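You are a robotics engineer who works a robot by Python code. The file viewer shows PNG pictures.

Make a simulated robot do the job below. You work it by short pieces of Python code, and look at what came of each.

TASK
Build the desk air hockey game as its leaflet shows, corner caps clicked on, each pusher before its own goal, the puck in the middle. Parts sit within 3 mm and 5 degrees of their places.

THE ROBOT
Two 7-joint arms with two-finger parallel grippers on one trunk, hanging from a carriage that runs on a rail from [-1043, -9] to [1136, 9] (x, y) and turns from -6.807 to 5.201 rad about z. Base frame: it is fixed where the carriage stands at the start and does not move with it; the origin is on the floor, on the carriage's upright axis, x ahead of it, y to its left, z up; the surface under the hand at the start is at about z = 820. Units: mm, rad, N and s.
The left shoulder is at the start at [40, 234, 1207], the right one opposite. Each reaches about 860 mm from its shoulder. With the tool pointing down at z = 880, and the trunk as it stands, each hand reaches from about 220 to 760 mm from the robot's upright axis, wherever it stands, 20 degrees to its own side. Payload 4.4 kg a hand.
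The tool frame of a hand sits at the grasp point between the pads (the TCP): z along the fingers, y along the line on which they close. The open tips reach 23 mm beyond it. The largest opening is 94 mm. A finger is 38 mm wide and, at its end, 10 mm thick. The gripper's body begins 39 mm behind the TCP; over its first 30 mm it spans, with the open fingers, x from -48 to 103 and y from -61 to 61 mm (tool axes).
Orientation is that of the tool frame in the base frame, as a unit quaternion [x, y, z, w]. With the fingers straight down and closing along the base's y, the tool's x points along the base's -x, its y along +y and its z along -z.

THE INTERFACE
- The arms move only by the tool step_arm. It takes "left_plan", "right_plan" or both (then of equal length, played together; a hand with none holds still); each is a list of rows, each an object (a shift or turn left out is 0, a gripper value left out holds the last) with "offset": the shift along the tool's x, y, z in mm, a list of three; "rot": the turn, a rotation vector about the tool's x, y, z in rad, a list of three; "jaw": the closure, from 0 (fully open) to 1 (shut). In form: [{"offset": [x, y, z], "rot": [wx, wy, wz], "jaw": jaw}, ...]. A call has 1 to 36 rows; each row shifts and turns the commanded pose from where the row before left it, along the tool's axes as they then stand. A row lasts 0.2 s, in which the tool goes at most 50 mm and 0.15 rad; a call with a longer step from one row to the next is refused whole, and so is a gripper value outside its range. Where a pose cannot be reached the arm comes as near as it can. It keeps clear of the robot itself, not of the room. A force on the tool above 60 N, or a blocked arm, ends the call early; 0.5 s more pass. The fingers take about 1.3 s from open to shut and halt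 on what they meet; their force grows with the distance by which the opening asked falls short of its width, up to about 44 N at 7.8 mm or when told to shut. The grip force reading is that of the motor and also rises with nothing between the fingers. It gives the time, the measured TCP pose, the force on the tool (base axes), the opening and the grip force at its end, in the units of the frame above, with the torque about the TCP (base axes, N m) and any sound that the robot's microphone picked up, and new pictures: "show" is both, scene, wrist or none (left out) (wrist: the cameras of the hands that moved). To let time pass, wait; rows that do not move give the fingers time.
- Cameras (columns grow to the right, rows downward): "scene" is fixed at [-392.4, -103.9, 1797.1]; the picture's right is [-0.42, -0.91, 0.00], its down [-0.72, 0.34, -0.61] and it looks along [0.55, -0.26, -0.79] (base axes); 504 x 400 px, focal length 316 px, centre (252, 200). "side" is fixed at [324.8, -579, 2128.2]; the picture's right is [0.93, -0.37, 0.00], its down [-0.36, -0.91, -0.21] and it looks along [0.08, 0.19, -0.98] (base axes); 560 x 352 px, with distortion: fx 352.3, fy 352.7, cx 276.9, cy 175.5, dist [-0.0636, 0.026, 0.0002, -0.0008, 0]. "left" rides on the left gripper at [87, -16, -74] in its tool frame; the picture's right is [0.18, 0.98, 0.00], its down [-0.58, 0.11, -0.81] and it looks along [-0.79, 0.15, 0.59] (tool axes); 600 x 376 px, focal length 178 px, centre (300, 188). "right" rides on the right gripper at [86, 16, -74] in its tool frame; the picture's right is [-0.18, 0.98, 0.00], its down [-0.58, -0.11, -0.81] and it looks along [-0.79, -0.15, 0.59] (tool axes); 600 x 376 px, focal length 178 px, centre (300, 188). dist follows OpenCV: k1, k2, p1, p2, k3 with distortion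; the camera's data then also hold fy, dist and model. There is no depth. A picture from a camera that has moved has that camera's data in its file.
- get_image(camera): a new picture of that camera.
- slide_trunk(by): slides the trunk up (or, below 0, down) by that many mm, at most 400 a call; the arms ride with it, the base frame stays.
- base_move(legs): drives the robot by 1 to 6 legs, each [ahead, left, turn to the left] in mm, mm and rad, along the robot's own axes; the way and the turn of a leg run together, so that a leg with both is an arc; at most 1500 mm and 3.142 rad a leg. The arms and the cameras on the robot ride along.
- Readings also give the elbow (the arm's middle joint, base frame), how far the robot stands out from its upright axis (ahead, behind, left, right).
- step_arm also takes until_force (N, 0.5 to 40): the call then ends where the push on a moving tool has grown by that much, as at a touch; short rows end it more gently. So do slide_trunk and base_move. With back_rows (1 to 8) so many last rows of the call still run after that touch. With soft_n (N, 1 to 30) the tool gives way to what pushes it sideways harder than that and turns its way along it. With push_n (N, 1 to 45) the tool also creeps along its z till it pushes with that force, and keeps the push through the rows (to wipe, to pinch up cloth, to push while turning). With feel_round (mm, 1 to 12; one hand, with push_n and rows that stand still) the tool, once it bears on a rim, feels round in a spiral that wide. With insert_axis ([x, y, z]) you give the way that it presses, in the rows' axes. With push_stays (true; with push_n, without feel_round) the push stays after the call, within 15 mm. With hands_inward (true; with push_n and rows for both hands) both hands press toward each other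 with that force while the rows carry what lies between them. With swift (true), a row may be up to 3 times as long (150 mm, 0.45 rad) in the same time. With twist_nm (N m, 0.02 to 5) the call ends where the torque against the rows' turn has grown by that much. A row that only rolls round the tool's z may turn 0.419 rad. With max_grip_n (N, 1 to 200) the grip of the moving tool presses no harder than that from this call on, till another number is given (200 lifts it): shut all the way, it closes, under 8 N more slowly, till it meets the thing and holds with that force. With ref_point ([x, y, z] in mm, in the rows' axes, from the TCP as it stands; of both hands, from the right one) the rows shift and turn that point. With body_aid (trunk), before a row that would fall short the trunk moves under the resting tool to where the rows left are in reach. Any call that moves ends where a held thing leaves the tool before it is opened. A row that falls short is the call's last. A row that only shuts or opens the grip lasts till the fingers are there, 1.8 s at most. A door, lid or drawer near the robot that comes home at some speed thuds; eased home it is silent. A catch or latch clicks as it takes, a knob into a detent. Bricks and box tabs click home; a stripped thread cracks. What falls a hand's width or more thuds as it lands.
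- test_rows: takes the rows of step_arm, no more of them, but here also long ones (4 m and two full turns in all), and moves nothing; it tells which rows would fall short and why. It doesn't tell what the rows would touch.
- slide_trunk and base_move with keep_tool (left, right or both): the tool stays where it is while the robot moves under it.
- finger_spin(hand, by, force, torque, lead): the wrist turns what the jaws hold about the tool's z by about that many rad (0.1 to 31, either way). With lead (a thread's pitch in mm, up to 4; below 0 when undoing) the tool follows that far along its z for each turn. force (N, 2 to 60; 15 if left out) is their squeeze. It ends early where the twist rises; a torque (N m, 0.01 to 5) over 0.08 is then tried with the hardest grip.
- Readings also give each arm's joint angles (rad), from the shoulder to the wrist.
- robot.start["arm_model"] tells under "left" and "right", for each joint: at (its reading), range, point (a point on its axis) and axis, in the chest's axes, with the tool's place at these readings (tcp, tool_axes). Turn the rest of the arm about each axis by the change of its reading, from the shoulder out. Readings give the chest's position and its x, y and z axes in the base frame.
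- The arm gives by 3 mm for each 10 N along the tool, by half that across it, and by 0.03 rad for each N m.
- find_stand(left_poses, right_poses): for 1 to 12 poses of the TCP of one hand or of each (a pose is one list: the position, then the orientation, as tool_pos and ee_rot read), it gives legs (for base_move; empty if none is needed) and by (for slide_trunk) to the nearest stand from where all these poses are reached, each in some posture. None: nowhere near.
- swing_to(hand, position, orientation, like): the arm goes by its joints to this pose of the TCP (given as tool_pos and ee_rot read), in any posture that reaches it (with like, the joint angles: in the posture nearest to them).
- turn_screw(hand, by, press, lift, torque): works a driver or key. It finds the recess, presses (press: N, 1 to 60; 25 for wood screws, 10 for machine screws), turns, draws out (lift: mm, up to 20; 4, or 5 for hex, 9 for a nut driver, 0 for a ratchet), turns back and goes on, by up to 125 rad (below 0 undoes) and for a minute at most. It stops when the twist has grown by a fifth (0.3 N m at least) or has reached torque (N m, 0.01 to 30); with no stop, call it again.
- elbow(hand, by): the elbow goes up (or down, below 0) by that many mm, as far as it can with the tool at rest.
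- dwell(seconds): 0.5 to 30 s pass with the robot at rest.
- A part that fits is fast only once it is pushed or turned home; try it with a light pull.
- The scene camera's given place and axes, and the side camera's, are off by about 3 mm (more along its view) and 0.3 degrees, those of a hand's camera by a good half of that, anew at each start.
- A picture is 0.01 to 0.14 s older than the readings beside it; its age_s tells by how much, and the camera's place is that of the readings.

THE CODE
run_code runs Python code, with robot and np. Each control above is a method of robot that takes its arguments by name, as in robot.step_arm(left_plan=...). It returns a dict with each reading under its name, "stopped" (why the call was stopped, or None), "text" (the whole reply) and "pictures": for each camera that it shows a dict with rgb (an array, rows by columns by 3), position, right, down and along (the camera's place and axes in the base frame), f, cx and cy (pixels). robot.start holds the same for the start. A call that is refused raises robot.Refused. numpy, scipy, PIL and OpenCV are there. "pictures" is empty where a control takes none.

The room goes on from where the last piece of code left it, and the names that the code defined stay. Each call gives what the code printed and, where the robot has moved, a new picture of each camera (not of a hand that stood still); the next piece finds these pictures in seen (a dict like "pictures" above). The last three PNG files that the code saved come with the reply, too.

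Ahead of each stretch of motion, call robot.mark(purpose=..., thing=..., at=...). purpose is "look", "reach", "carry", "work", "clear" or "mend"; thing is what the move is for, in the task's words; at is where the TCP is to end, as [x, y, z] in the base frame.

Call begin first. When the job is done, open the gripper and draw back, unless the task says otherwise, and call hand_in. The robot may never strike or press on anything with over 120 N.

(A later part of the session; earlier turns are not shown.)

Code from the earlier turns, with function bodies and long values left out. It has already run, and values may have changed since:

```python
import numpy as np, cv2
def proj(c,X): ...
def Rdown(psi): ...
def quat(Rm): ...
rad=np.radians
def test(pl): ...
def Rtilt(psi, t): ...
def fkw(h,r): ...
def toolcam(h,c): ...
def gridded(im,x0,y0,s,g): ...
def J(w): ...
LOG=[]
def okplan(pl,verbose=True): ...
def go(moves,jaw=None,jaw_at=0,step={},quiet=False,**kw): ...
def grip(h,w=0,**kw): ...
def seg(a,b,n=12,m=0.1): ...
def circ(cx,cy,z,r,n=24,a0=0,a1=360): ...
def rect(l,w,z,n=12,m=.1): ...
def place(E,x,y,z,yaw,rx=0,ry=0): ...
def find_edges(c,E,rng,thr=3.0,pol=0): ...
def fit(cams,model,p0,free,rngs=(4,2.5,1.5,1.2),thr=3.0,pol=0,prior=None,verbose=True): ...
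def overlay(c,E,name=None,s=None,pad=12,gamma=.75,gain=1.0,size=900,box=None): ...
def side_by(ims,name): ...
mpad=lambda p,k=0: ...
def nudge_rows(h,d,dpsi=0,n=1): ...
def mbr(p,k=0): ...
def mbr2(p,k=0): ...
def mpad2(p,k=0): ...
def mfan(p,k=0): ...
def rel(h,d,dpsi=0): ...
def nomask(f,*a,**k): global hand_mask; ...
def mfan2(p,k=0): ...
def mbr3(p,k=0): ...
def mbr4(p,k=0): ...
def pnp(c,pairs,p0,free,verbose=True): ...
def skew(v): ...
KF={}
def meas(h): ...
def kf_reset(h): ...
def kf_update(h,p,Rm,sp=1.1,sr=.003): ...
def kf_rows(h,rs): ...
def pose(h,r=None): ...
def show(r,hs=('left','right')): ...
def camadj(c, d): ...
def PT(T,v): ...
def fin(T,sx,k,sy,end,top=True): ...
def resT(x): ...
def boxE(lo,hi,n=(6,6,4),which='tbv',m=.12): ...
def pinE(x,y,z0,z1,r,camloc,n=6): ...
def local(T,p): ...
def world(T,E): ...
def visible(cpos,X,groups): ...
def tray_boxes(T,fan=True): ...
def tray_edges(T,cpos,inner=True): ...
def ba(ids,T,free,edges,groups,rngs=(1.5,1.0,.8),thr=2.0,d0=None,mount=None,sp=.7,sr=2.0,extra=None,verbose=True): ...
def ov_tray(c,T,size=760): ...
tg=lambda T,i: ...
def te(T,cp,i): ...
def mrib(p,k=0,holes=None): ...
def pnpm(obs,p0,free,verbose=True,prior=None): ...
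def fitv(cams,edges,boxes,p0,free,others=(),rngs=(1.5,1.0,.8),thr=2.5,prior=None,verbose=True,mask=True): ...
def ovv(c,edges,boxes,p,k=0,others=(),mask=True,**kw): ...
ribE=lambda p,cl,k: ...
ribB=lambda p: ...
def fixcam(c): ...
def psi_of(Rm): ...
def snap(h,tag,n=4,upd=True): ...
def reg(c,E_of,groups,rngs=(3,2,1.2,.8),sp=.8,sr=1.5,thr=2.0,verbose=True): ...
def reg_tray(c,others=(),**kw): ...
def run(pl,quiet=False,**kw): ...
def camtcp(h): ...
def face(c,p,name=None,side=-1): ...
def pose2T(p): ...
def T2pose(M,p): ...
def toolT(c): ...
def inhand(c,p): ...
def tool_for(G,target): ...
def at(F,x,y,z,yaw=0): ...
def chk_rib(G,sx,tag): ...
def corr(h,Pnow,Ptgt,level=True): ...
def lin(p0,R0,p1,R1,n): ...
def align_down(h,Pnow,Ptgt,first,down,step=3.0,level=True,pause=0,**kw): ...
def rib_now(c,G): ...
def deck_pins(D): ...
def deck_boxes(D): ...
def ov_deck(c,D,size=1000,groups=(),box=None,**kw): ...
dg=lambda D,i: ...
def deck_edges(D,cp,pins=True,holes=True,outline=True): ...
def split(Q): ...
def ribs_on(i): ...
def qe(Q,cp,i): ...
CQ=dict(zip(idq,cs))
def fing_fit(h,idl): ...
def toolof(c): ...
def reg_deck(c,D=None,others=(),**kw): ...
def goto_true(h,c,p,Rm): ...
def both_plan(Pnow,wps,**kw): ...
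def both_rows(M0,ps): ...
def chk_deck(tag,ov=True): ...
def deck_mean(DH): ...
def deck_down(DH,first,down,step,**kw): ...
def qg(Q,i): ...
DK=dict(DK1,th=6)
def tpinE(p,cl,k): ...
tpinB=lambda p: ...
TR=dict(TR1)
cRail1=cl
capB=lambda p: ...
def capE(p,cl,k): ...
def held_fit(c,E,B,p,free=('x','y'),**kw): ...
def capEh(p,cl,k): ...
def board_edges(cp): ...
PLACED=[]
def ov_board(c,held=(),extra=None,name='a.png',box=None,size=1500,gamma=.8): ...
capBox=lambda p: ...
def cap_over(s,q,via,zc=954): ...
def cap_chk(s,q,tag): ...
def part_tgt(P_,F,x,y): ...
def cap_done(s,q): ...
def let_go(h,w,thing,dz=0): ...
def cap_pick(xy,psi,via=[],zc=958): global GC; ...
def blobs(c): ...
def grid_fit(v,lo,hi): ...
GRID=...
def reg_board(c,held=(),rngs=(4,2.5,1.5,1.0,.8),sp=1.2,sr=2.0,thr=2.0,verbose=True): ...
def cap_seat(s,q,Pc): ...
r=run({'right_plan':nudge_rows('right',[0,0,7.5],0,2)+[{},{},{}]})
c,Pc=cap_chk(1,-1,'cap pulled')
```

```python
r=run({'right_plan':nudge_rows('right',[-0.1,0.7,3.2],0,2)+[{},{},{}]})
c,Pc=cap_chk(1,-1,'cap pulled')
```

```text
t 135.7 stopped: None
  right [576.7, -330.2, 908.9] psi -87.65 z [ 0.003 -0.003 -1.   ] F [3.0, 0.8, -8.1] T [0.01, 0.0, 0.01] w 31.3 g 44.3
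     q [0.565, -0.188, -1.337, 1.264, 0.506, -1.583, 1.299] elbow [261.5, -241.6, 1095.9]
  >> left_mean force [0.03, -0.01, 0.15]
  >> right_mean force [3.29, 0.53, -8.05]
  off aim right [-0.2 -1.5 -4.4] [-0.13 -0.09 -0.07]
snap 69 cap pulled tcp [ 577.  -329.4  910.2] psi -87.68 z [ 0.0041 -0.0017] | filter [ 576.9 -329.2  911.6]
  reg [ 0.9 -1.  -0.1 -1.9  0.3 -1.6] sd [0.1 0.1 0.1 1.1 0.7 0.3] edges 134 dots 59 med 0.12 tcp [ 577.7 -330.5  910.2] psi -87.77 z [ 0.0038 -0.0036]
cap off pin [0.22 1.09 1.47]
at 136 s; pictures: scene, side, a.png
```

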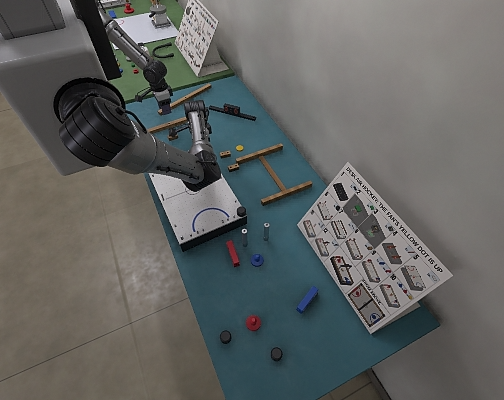

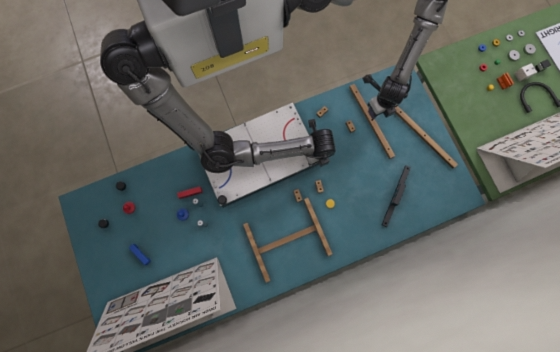

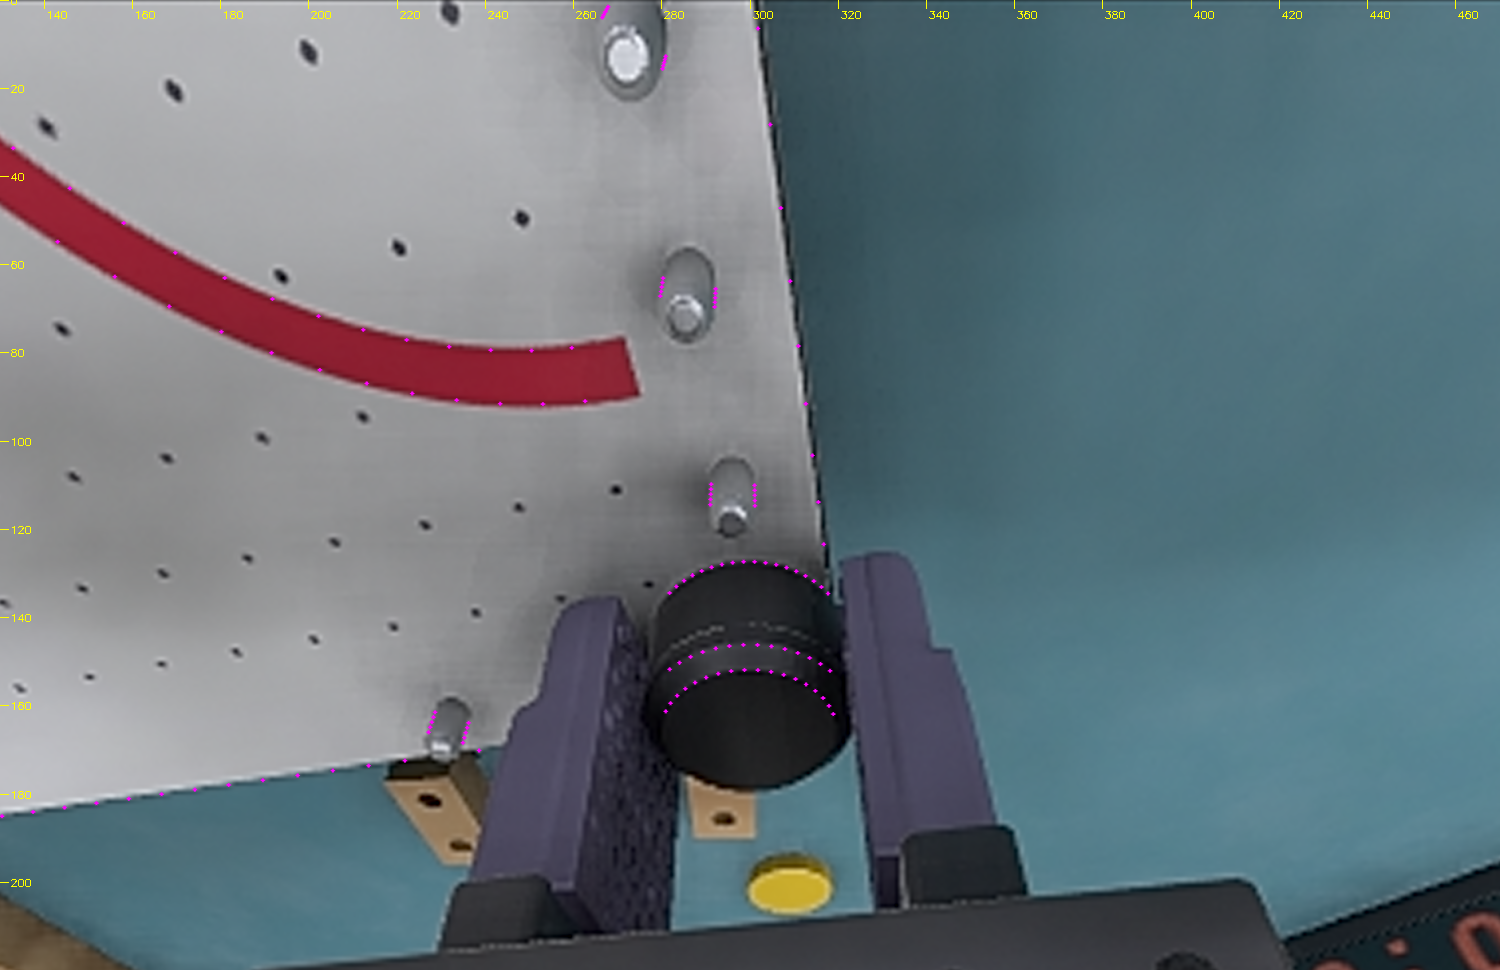

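```python
cap_done(1,-1)
let_go('right',50,'corner cap',-2)
KF['right'][0]=camtcp('right')[0]
cap_pick((-238,-250),-90,via=[([150,-280,958],None)])
c,Pc=cap_over(1,1,[([160,-215,958],None)],zc=958)
```

```text
t 141.7 stopped: None
  right [-237.3, -251.2, 874.7] psi -89.84 z [-0.003  0.003 -1.   ] F [0.4, -1.2, -0.9] T [-0.02, 0.02, -0.02] w 50.4 g 0.1
     q [0.127, 1.408, -1.119, 1.414, 1.511, -0.578, 0.005] elbow [-204.8, -77.2, 1310.7]
  off aim right [ 0.7 -1.2 -1.3] [0.16 0.16 0.16]
snap 70 over cap tcp [-237.7 -251.8  874.3] psi -89.79 z [-0.0017  0.0045] | filter [-237.7 -251.2  874.9]
{'x': -240.62, 'y': -252.54, 'z': 820.0, 'yaw': 0.0, 'r': 16.1, 'rt': 13.1, 'ch': 1.64, 'h': 20.1} n [63] med 0.12
t 143.4 stopped: None
  right [-240.9, -252.6, 847.7] psi -90.00 z [ 0.003 -0.003 -1.   ] F [1.0, -0.3, 0.2] T [-0.01, -0.01, -0.01] w 31.6 g 44.3
     q [0.173, 1.34, -1.176, 1.311, 1.564, -0.553, -0.068] elbow [-199.8, -83.3, 1286.1]
  off aim right [-0.3 -0.6 -0.4] [ 0.05 -0.08  0.15]
snap 71 cap held tcp [-240.9 -251.1  847.4] psi -90.06 z [ 0.003  -0.0019] | filter [-240.8 -251.9  847.9]
{'x': -240.93, 'y': -250.1, 'z': 820.0, 'yaw': 0.0, 'r': 16.1, 'rt': 13.1, 'ch': 1.64, 'h': 20.1} n [50] med 0.20
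in hand [ 1.01 -0.08 27.43]
t 149.7 stopped: None
  right [567.9, -110.5, 928.3] psi -87.49 z [ 0.001  0.001 -1.   ] F [0.3, -1.0, -0.6] T [0.01, 0.0, -0.03] w 31.6 g 44.0
     q [0.52, -0.178, -1.812, 1.67, 0.553, -1.686, 1.899] elbow [259.0, -217.2, 1078.2]
  off aim right [-0.2  0.5  0.9] [ 0.08 -0.08  0.06]
snap 72 cap over pin tcp [ 567.5 -109.2  927.7] psi -87.46 z [-0.0002  0.0021] | filter [ 567.8 -110.   927.9]
  reg [ 1.5 -1.9 -0.8 -0.8  1.1 -1.1] sd [0.1 0.2 0.2 1.1 0.6 0.5] edges 257 dots 63 med 0.15 tcp [ 568.8 -111.1  927. ] psi -87.52 z [-0.0013  0.0014]
cap off pin [ 0.75 -0.09 18.28]
at 150 s; pictures: scene, right, side, b.png, a.png
```

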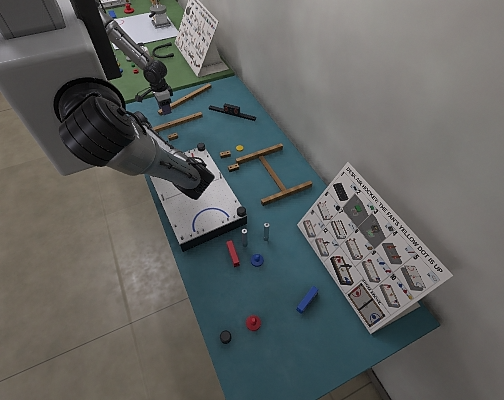

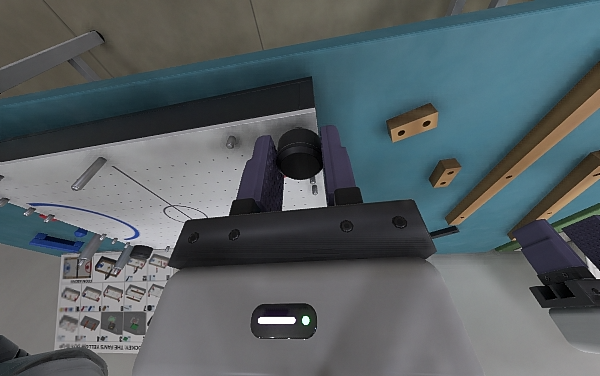

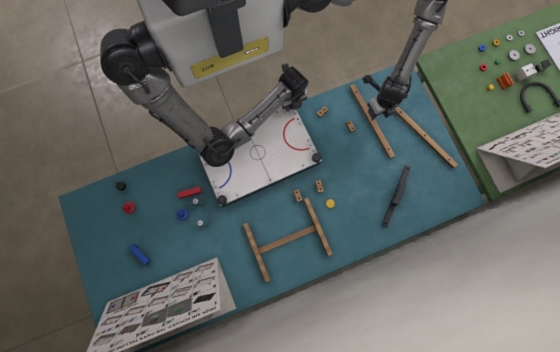

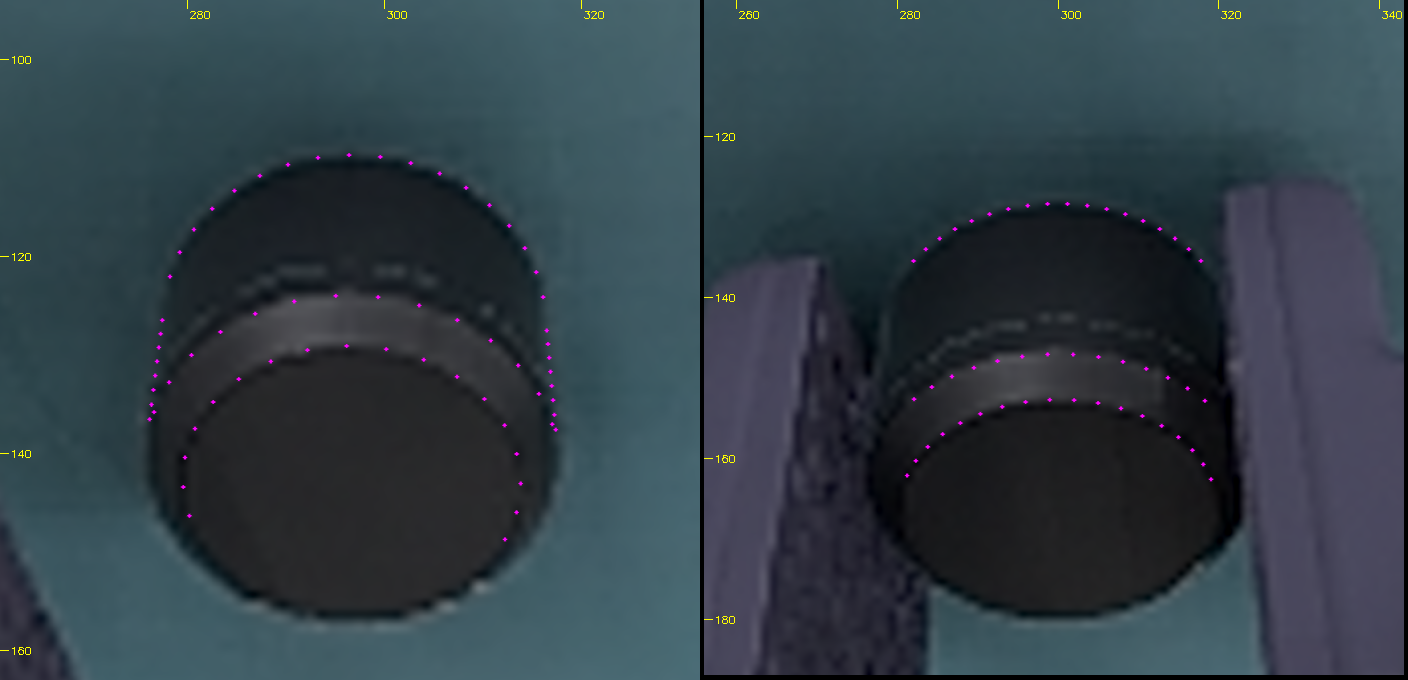

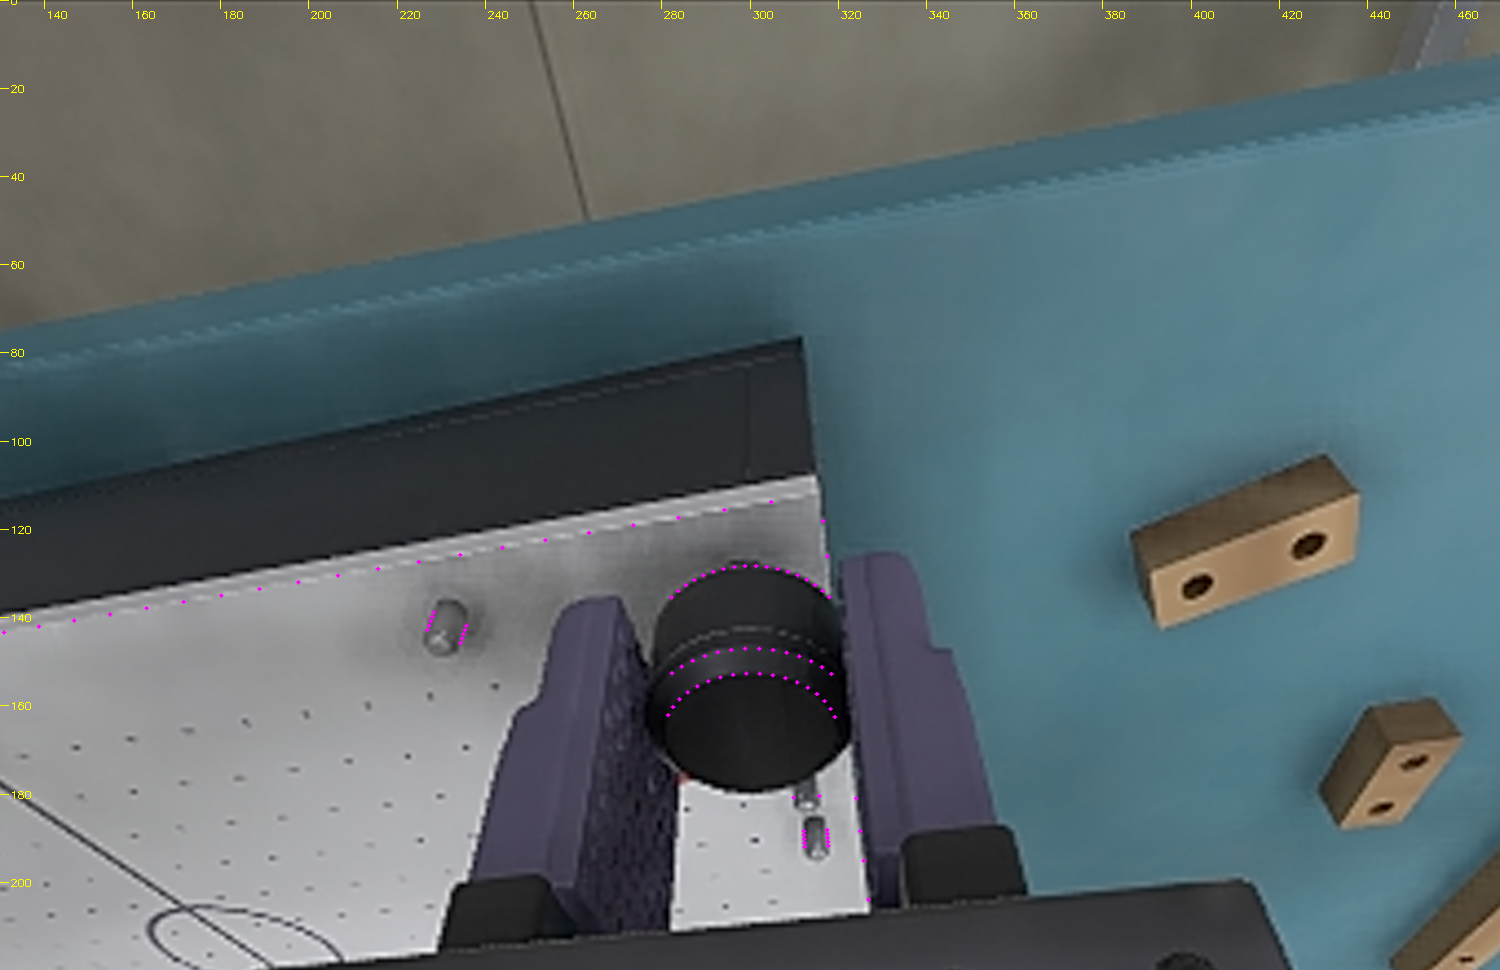

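```python
def cap_seat(s,q,Pc):
    r=align_down('right',Pc,part_tgt(Pc,TR,s*185+.15,q*110+.7),3,19,step=3,level=False,until_force=5)
    c,Pc=cap_chk(s,q,'cap on pin');hgt=Pc['z']-881.3
    if hgt>6: print('not on the pin yet');return Pc
    p,_=pose('right');robot.mark(purpose='work',thing='corner cap',at=[round(p[0],1),round(p[1],1),round(p[2]-1.5,1)])
    r=run({'right_plan':nudge_rows('right',[0,0,-12],0,6)},until_force=22)
    if 'snap' not in r['text']: print('no snap heard');return Pc
    r=run({'right_plan':nudge_rows('right',[0,0,1.4],0,1)+[{},{},{}]})
    c,Pc=cap_chk(s,q,'cap pulled');return Pc
Pc=cap_seat(1,1,Pc)
```

```text
shift [-0.63  0.76 -3.  ] turn [ 0. -0.  0.]
t 151.6 stopped: stopped in row 7 (right hand): the force on the tool changed by as much as was asked; the commanded pose now lies on the row's line, as far along as the tool got
  right [566.0, -108.7, 913.8] psi -87.49 z [-0.002  0.004 -1.   ] F [-0.5, 2.1, -0.9] T [0.07, 0.0, 0.02] w 31.6 g 43.9
     q [0.508, -0.175, -1.819, 1.637, 0.539, -1.655, 1.885] elbow [255.7, -208.1, 1076.6]
snap 73 cap on pin tcp [ 568.4 -109.3  914. ] psi -87.48 z [-0.0039  0.0019] | filter [ 567.5 -109.1  913.9]
  reg [-0.1 -0.8 -0.3  0.4 -1.6 -1. ] sd [0.1 0.2 0.2 1.1 0.6 0.5] edges 252 dots 52 med 0.15 tcp [ 568.3 -110.1  913.6] psi -87.54 z [-0.0023  0.0024]
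cap off pin [0.21 1.01 4.87]
t 153.5 stopped: stopped in row 6 (right hand): the force on the tool changed by as much as was asked; the commanded pose now lies on the row's line, as far along as the tool got
  right [566.4, -108.3, 911.2] psi -87.49 z [ 0.001  0.001 -1.   ] F [1.2, 2.4, 0.4] T [0.0, -0.01, 0.05] w 31.6 g 44.2
     q [0.501, -0.171, -1.82, 1.632, 0.529, -1.649, 1.881] elbow [255.0, -208.4, 1074.5]
  > heard: snap
t 154.4 stopped: None
  right [566.4, -108.4, 911.2] psi -87.25 z [-0.     0.003 -1.   ] F [2.6, 3.2, -1.9] T [0.01, 0.01, 0.02] w 31.6 g 44.7
     q [0.501, -0.169, -1.819, 1.634, 0.531, -1.649, 1.88] elbow [254.2, -209.2, 1073.6]
  >> left_mean force [-0.32, 0.12, 0.27]
  >> right_mean force [2.64, 3.97, -2.71]
  off aim right [ 0.  -0.1 -1.4] [ 0.12 -0.01  0.26]
snap 74 cap pulled tcp [ 566.1 -108.2  911.1] psi -87.45 z [0.0002 0.0021] | filter [ 566.3 -108.3  911.5]
  reg [ 1.9 -1.1 -0.6 -0.7  0.3  0.3] sd [0.1 0.2 0.2 1.1 0.6 0.5] edges 246 dots 58 med 0.14 tcp [ 568.  -109.4  910.6] psi -87.44 z [-0.0001  0.0014]
cap off pin [-0.04  1.87  1.88]
at 154 s; pictures: scene, right, side, a.png
```

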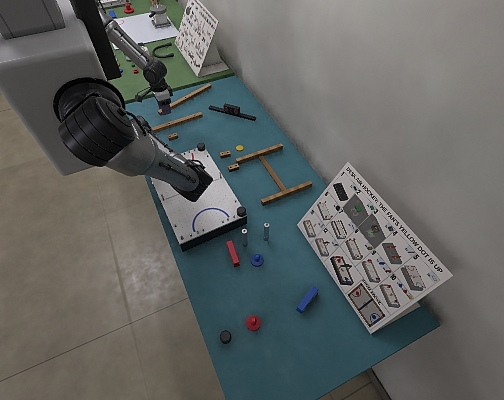

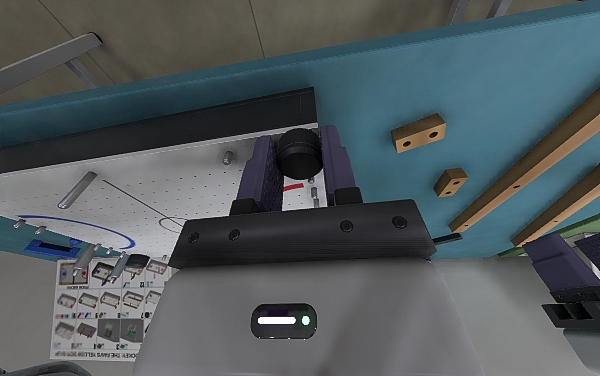

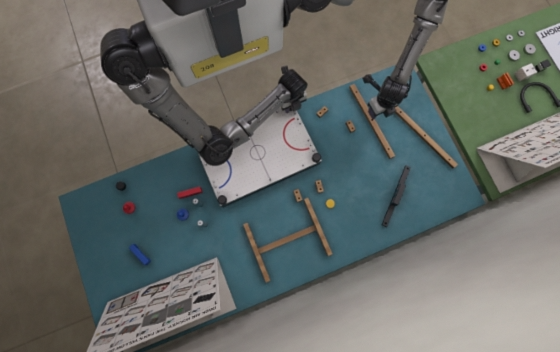

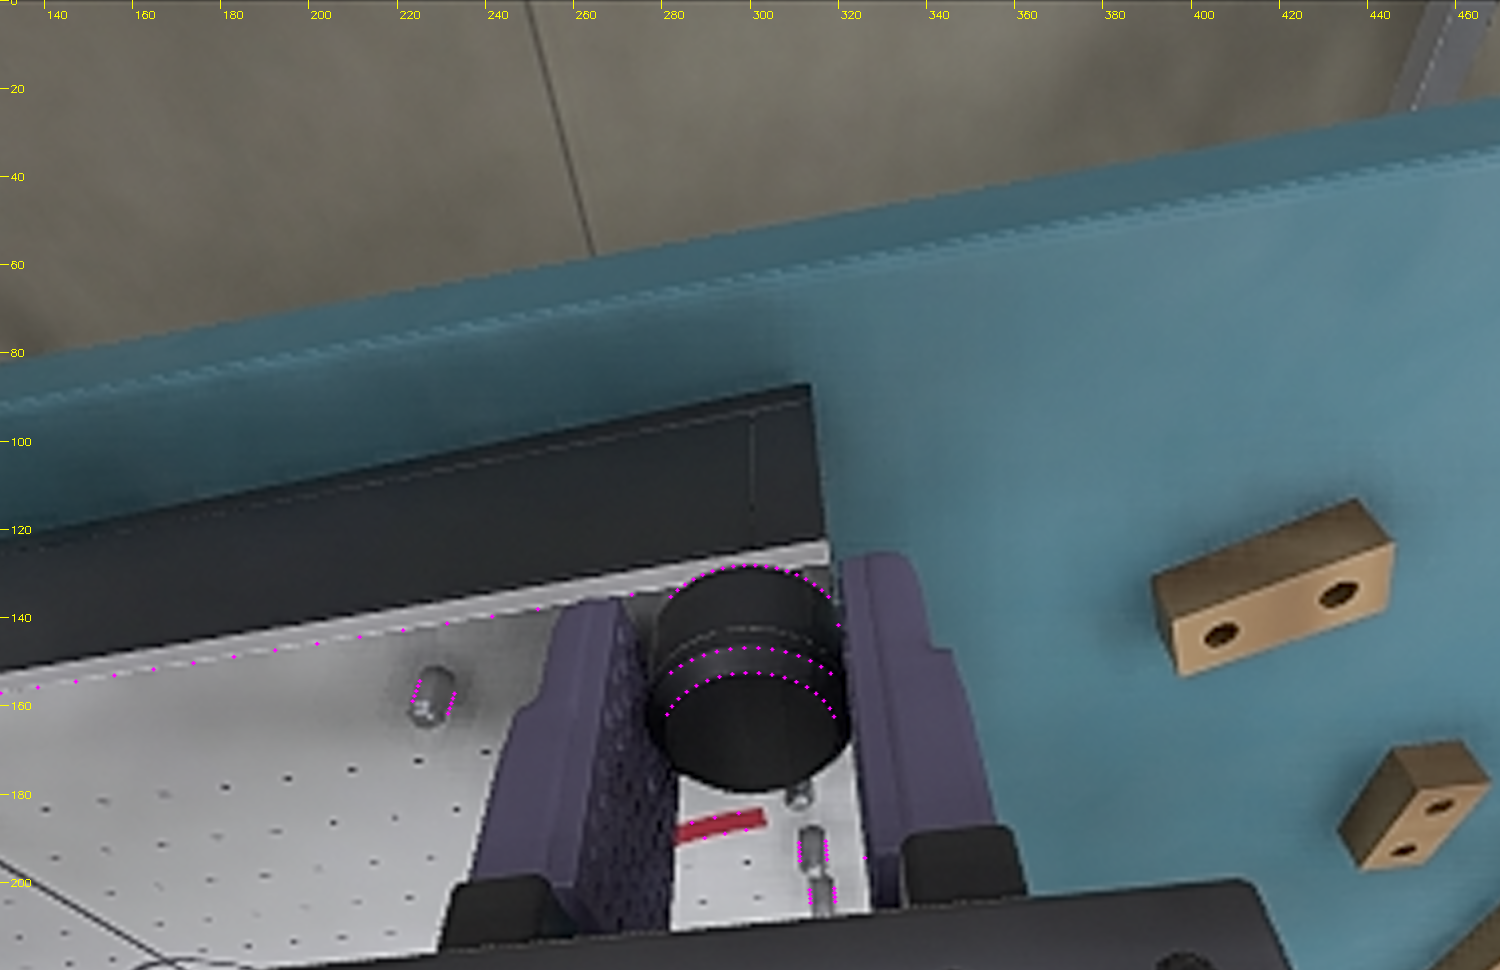

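```python
cap_done(1,1)
let_go('right',50,'corner cap',-0.8)
cap_pick((-137,-140),-90,via=[([380,-175,956],None),([160,-205,952],None)],zc=956)
c,Pc=cap_over(-1,1,[],zc=942)
```

```text
t 159.7 stopped: None
  right [-135.8, -142.0, 876.8] psi -90.16 z [-0.001  0.001 -1.   ] F [-0.6, 0.4, -0.5] T [-0.02, 0.0, 0.04] w 50.3 g 0.0
     q [0.581, 1.517, -1.915, 1.85, 0.651, -0.4, 1.007] elbow [-212.8, -73.0, 1350.2]
  off aim right [ 1.2 -2.   0.8] [ 0.08  0.08 -0.16]
snap 75 over cap tcp [-137.1 -141.2  877.5] psi -90.21 z [ 0.0004 -0.0003] | filter [-136.7 -141.   876.9]
{'x': -138.9, 'y': -139.26, 'z': 820.0, 'yaw': 0.0, 'r': 16.1, 'rt': 13.1, 'ch': 1.64, 'h': 20.1} n [63] med 0.07
t 161.8 stopped: None
  right [-139.6, -139.5, 849.1] psi -89.68 z [ 0.  0. -1.] F [-0.3, 0.4, 0.8] T [-0.02, 0.01, -0.03] w 31.5 g 44.1
     q [0.538, 1.442, -1.915, 1.756, 0.593, -0.354, 1.072] elbow [-210.0, -83.8, 1324.6]
  off aim right [-1.1 -0.4  2.2] [-0.03 -0.05  0.14]
snap 76 cap held tcp [-140.  -138.5  848.3] psi -89.83 z [ 0.0013 -0.0006] | filter [-139.1 -139.   847.6]
{'x': -140.08, 'y': -138.67, 'z': 820.0, 'yaw': 0.0, 'r': 16.1, 'rt': 13.1, 'ch': 1.64, 'h': 20.1} n [50] med 0.17
in hand [-0.13 -0.13 28.34]
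t 164.7 stopped: None
  right [197.2, -124.9, 926.1] psi -87.41 z [-0.001 -0.001 -1.   ] F [0.6, -0.6, 0.1] T [0.0, -0.04, 0.03] w 31.5 g 43.9
     q [0.579, 0.894, -1.937, 2.381, 0.286, -1.396, 1.737] elbow [-111.3, -182.9, 1174.0]
  off aim right [-1.3  0.8 -2.2] [-0.08  0.08  0.14]
snap 77 cap over pin tcp [ 197.  -124.5  927.7] psi -87.46 z [-0.0013 -0.0005] | filter [ 197.8 -125.2  927.7]
  reg [ 1.9  0.3 -0.8 -2.  -0.  -3.2] sd [0.1 0.1 0.2 0.9 0.7 0.4] edges 159 dots 80 med 0.14 tcp [ 198.7 -124.3  927. ] psi -87.64 z [-0.0012 -0.0024]
cap off pin [ 0.33  1.34 17.35]
at 165 s; pictures: scene, right, side, b.png, a.png
```

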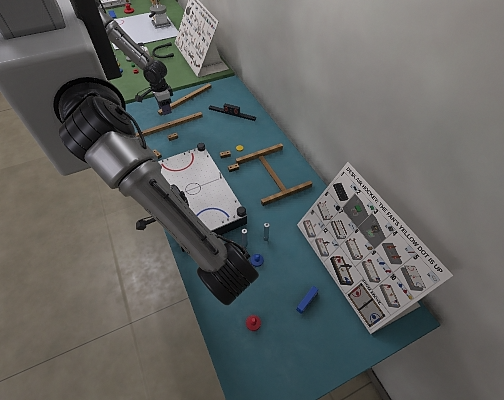

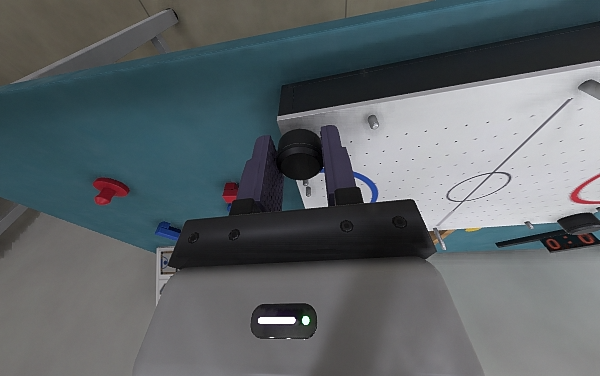

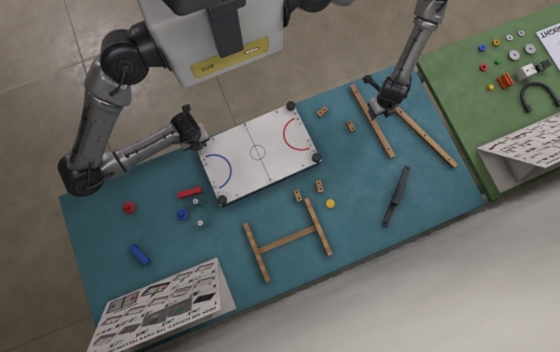

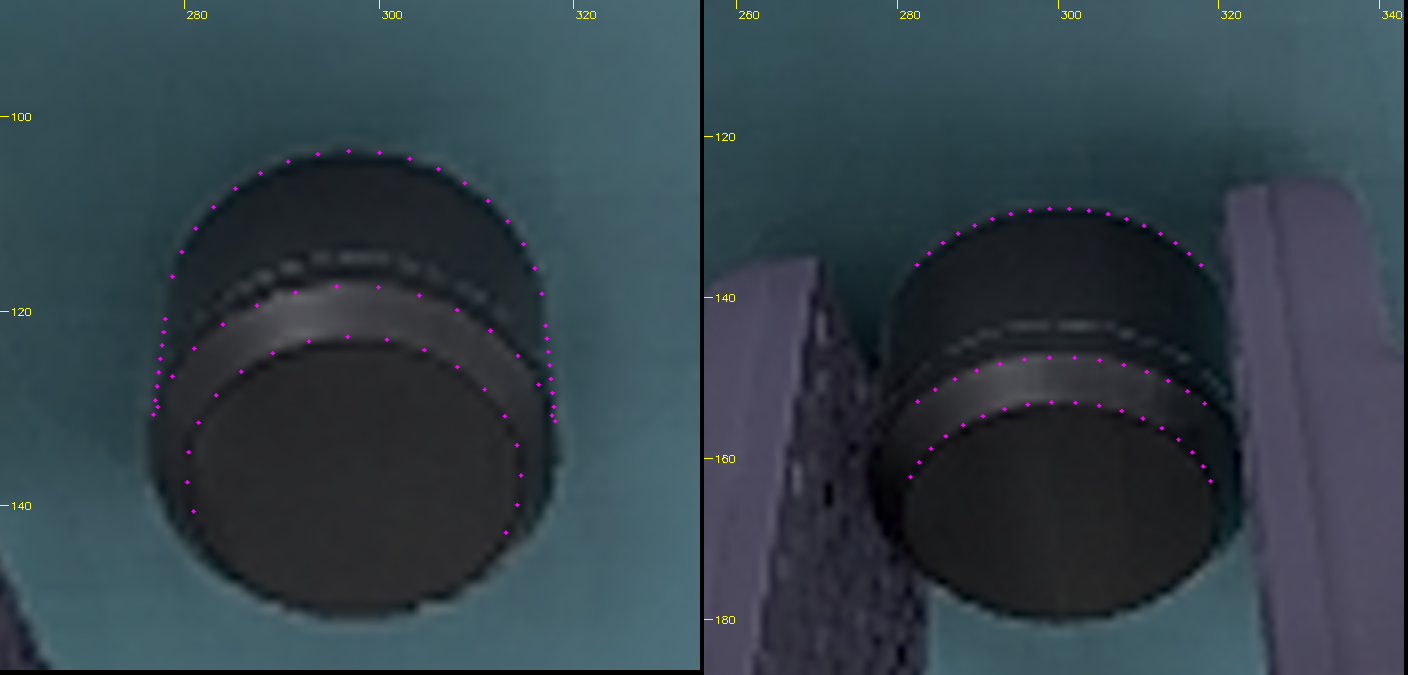

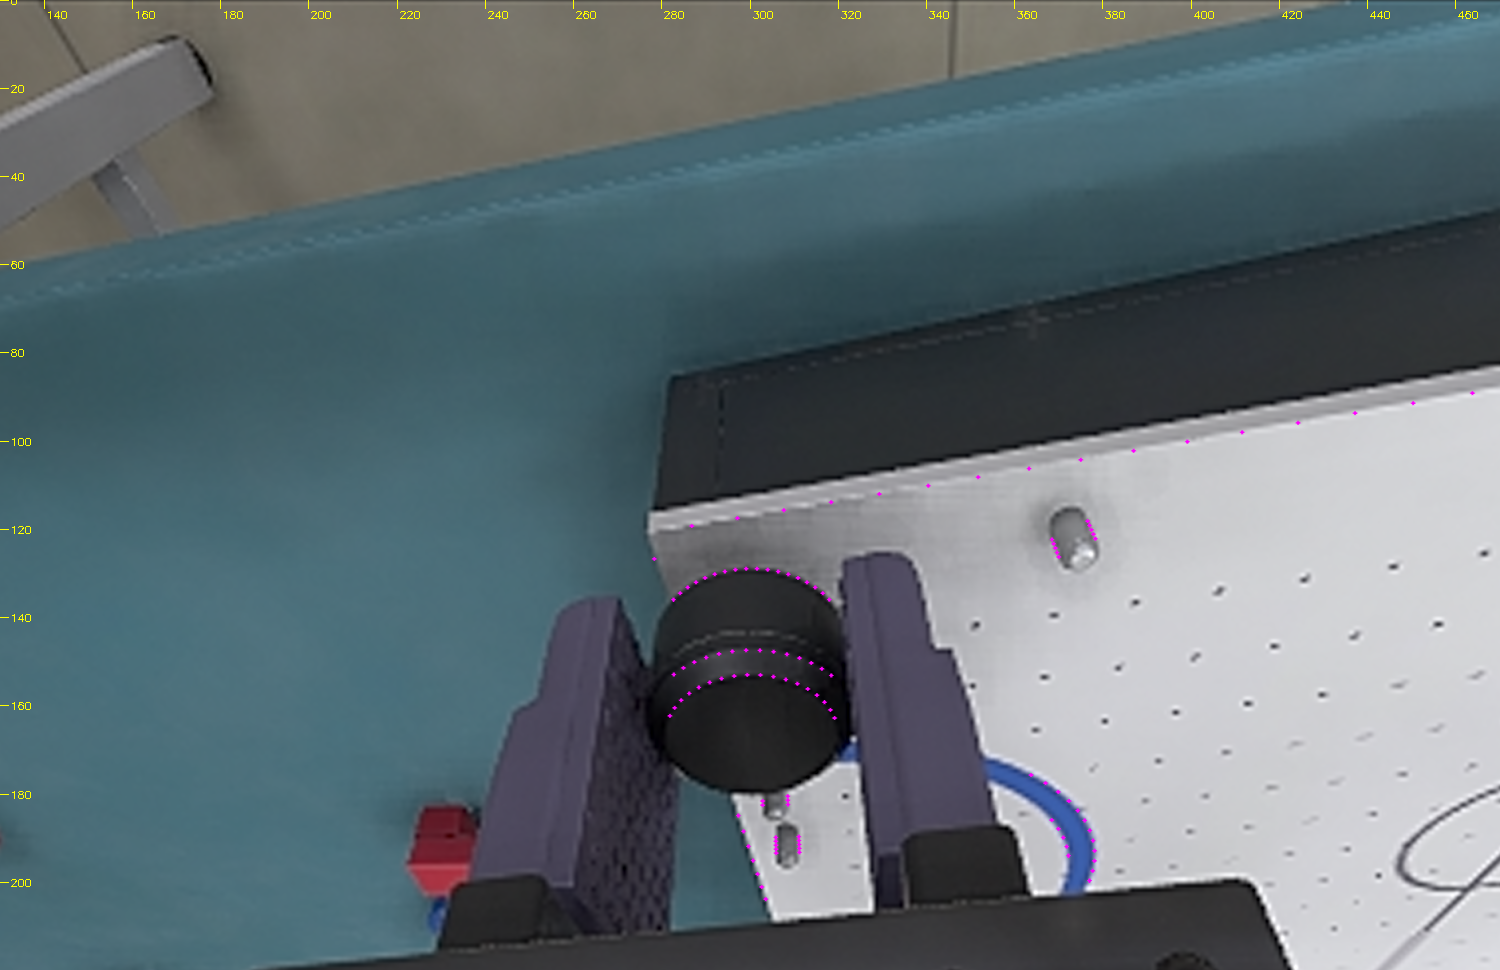

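```python
Pc=cap_seat(-1,1,Pc)
```

```text
shift [-0.15 -0.65 -3.  ] turn [0. 0. 0.]
t 166.7 stopped: stopped in row 8 (right hand): the force on the tool changed by as much as was asked; the commanded pose now lies on the row's line, as far along as the tool got
  right [197.7, -125.7, 911.9] psi -87.41 z [-0.004  0.007 -1.   ] F [-0.7, 2.9, 0.5] T [0.05, 0.02, -0.04] w 31.5 g 44.7
     q [0.569, 0.88, -1.93, 2.332, 0.291, -1.365, 1.724] elbow [-110.6, -181.8, 1173.0]
snap 78 cap on pin tcp [ 196.9 -125.1  912.7] psi -87.59 z [-0.0048  0.0051] | filter [ 197.2 -125.3  912.4]
  reg [ 1.9 -0.6 -0.8 -0.7  0.2 -0.3] sd [0.1 0.1 0.2 0.9 0.7 0.4] edges 141 dots 72 med 0.16 tcp [ 198.8 -125.7  911.9] psi -87.60 z [-0.005   0.0044]
cap off pin [0.21 0.21 2.31]
t 168.4 stopped: stopped in row 6 (right hand): the force on the tool changed by as much as was asked; the commanded pose now lies on the row's line, as far along as the tool got
  right [197.0, -125.1, 911.2] psi -87.41 z [-0.002  0.004 -1.   ] F [-4.5, 2.1, 0.9] T [-0.02, -0.17, 0.05] w 31.5 g 44.2
     q [0.56, 0.881, -1.925, 2.328, 0.284, -1.363, 1.721] elbow [-109.7, -178.3, 1167.8]
  > heard: snap
t 169.2 stopped: None
  right [197.0, -125.1, 911.2] psi -87.41 z [-0.002  0.004 -1.   ] F [-2.8, 1.4, -3.6] T [0.02, -0.01, 0.0] w 31.5 g 44.0
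     q [0.559, 0.881, -1.925, 2.328, 0.284, -1.361, 1.721] elbow [-109.5, -178.9, 1168.7]
  >> left_mean force [-0.02, 0.18, -0.18]
  >> right_mean force [-3.48, 2.01, -2.58]
  off aim right [ 0.   0.  -1.4] [0.23 0.04 0.11]
snap 79 cap pulled tcp [ 195.9 -125.9  910.7] psi -87.40 z [-0.0024  0.0032] | filter [ 196.5 -125.4  911.3]
  reg [ 2.8  0.7  0.  -0.3 -0.1 -2.3] sd [0.1 0.1 0.2 0.9 0.7 0.4] edges 137 dots 70 med 0.16 tcp [ 198.5 -125.2  910.7] psi -87.53 z [-0.0023  0.003 ]
cap off pin [-0.07  0.76  1.05]
at 169 s; pictures: scene, right, side, a.png
```

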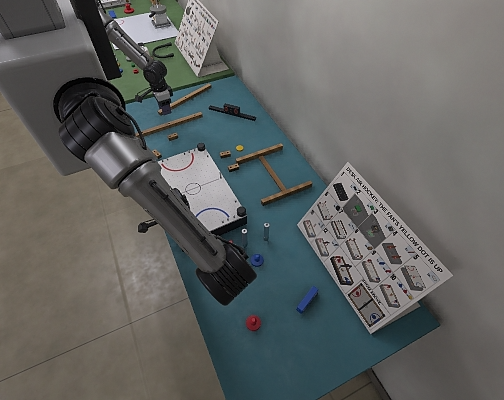

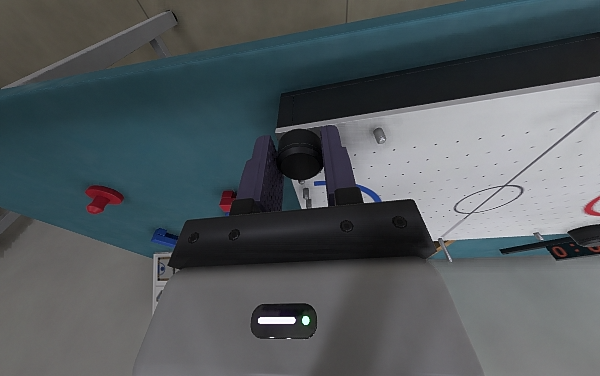

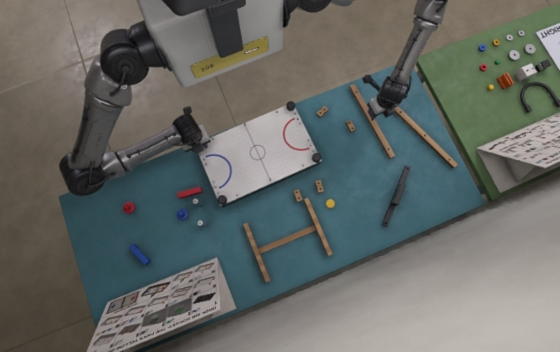

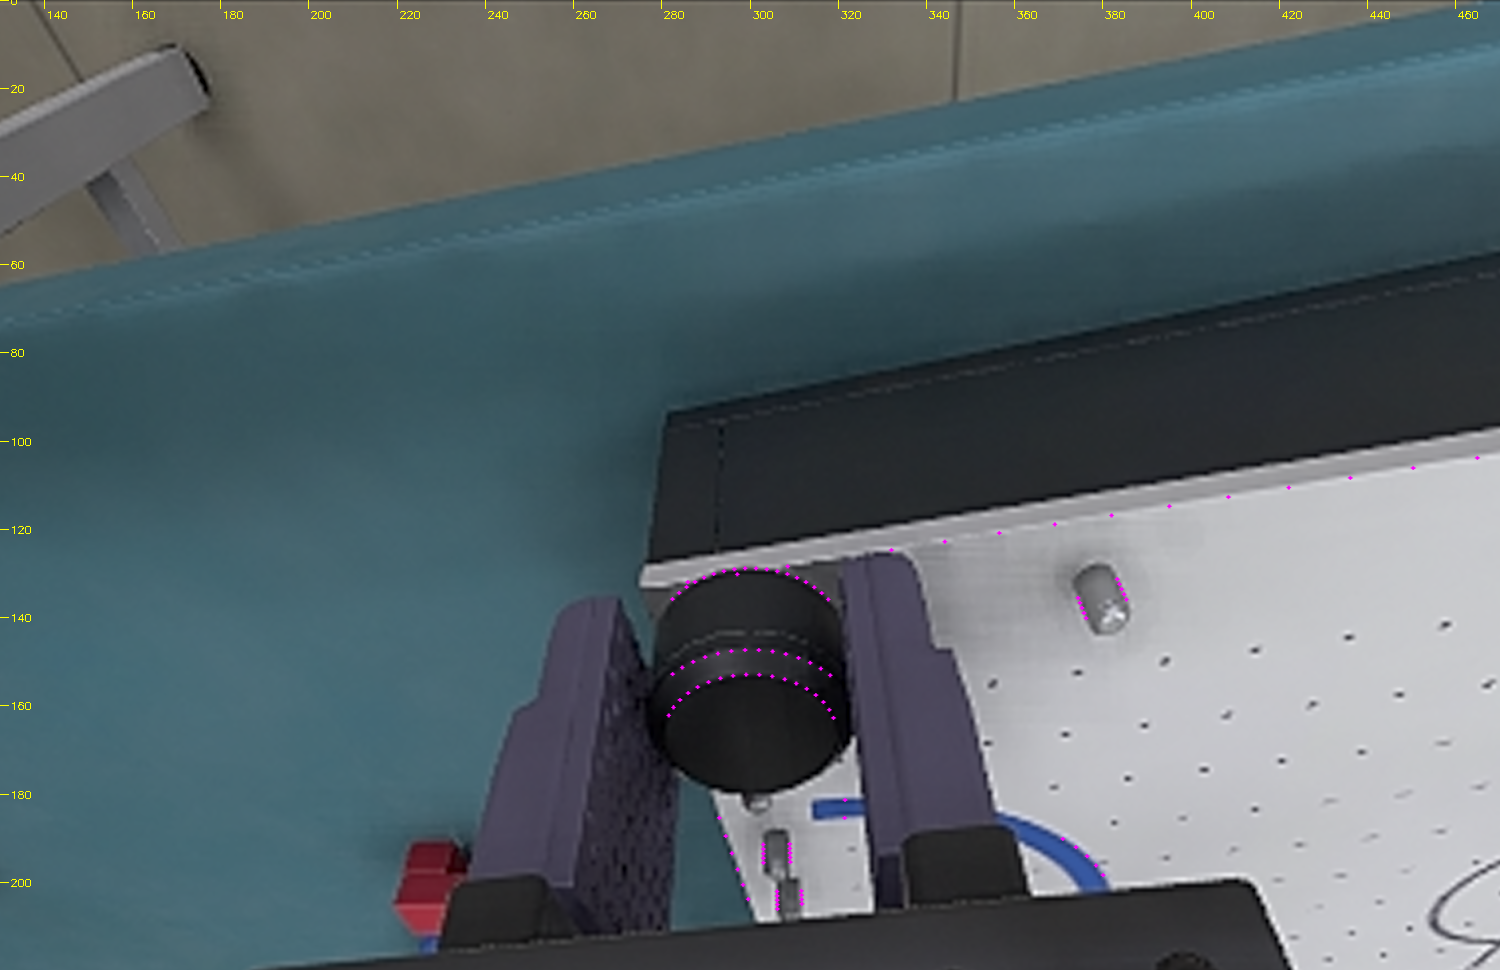

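```python
cap_done(-1,1)
for F in [DK,TR]+[p for p,b in PLACED]: F['x']-=1.3;F['y']+=.7
def railE(p,cl,k,holes=True):
    l,w,h=p['l']/2,p['w']/2,p['h'];E=[boxE([-l,-w,0],[l,w,h],(60,5,4),'tv',.03)]
    E+=[circ(x,0,h,p['hr'],14) for x in(-p['s'],0,p['s'])];return np.vstack(E)
railB=lambda p:[([-p['l']/2,-p['w']/2,0],[p['l']/2,p['w']/2,p['h']])]
RL=dict(x=850.6,y=-258,z=820,yaw=93.6,l=330,w=22,h=16,s=130,hr=3.6)
c72=fixcam(LOG[72])
side_by([ovv(cRail1,railE,railB,RL,size=900),ovv(CQ[22],railE,railB,RL,size=550),ovv(c72,railE,railB,RL,size=550)],'a.png')
```

```text
at 169 s; pictures: a.png
```

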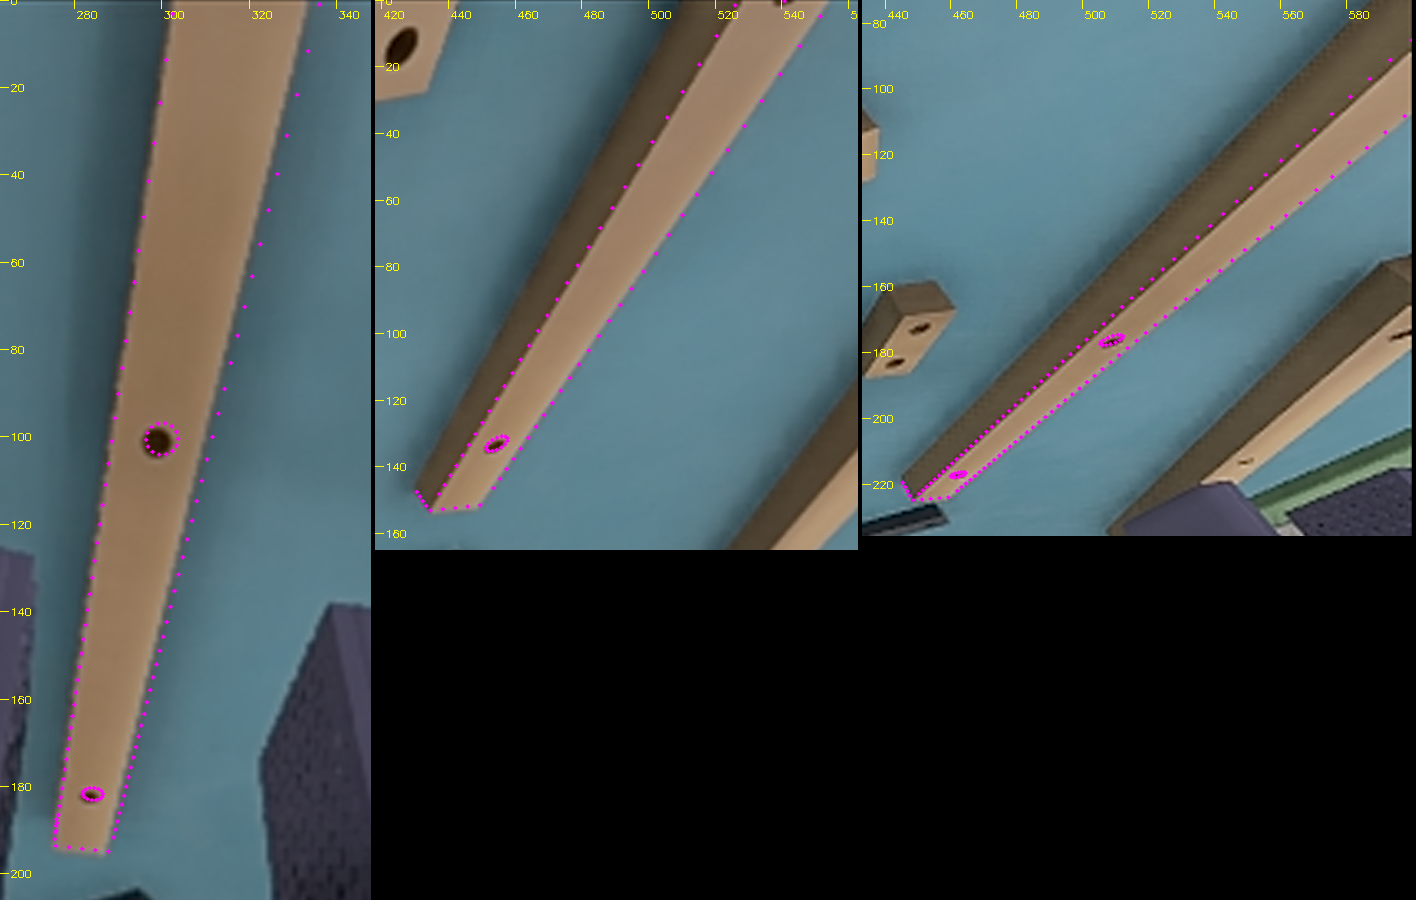

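```python
RL=fitv([cRail1,CQ[22],c72],railE,railB,dict(RL,x=850,w=20),['x','y','yaw','w','h','l','hr'],rngs=(2,1.2,.8))
RL1=fitv([cRail1],railE,railB,RL,['x','y','yaw'],rngs=(1.2,.8))
let_go('right',44,'corner cap',-0.8)
p,_=pose('right');tp,tR=goto_true('left',cRail1,[RL1['x'],RL1['y'],846],Rdown(rad(RL1['yaw']-180)))
robot.mark(purpose='reach',thing='first long rail',at=[round(RL1['x'],1),round(RL1['y'],1),846])
r=go({'right':[([p[0],p[1],948],None),([60,-225,955],Rdown(rad(-80))),([-148,-412,925],Rdown(rad(-64.7)))],'left':[(tp+[0,0,25],tR),(tp,None)]},jaw={'left':J(36)},blend=20)
cGoalB=snap('right','over blue goal');c=snap('left','at rail 1')
P_=fitv([c],railE,railB,RL1,['x','y','yaw'],rngs=(4,2.5,1.2,.8));print(inhand(c,P_).round(3))
ovv(c,railE,railB,P_,name='a.png',pad=50)
```

```text
{'x': 849.53, 'y': -258.11, 'z': 820.0, 'yaw': 93.49, 'l': 329.95, 'w': 20.3, 'h': 17.92, 's': 130.0, 'hr': 3.16} n [123, 80, 140] med 0.12
{'x': 849.54, 'y': -258.22, 'z': 820.0, 'yaw': 93.65, 'l': 329.95, 'w': 20.3, 'h': 17.92, 's': 130.0, 'hr': 3.16} n [123] med 0.09
t 173.2 stopped: None
  right [-145.8, -412.3, 925.6] psi -65.00 z [ 0.006 -0.006 -1.   ] F [-0.7, 0.0, 0.4] T [0.0, 0.02, 0.01] w 43.6 g 0.0
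     q [1.052, 1.237, -1.829, 1.44, 1.475, -0.803, -0.148] elbow [-184.7, -181.0, 1317.8]
  left [850.8, -258.5, 841.6] psi -86.27 z [ 0.001  0.001 -1.   ] F [-0.8, 0.6, -0.3] T [-0.04, 0.01, -0.02] w 36.4 g 0.0
     q [0.653, 1.232, -1.719, 1.723, 0.906, -0.675, 0.883] elbow [970.9, -111.6, 1272.3]
  off aim right [ 2.2 -0.3  0.6] [-0.34 -0.33 -0.3 ]
  off aim left [ 1.1  0.3 -3.8] [0.1  0.01 0.32]
snap 80 over blue goal tcp [-145.2 -411.5  927.2] psi -65.01 z [ 0.0028 -0.0068] | filter [-146.6 -411.9  925.9]
snap 81 at rail 1 tcp [ 850.4 -257.1  844.7] psi -86.26 z [0.0008 0.001 ] | filter [ 850.  -258.4  844.7]
{'x': 850.97, 'y': -258.45, 'z': 820.0, 'yaw': 93.5, 'l': 329.95, 'w': 20.3, 'h': 17.92, 's': 130.0, 'hr': 3.16} n [65] med 0.21
[[ 1.000e+00  4.000e-03  1.000e-03 -1.368e+00]
 [ 4.000e-03 -1.000e+00  1.000e-03  4.870e-01]
 [ 1.000e-03 -1.000e-03 -1.000e+00  2.467e+01]
 [ 0.000e+00  0.000e+00  0.000e+00  1.000e+00]]
at 173 s; pictures: scene, right, left, side, a.png
```

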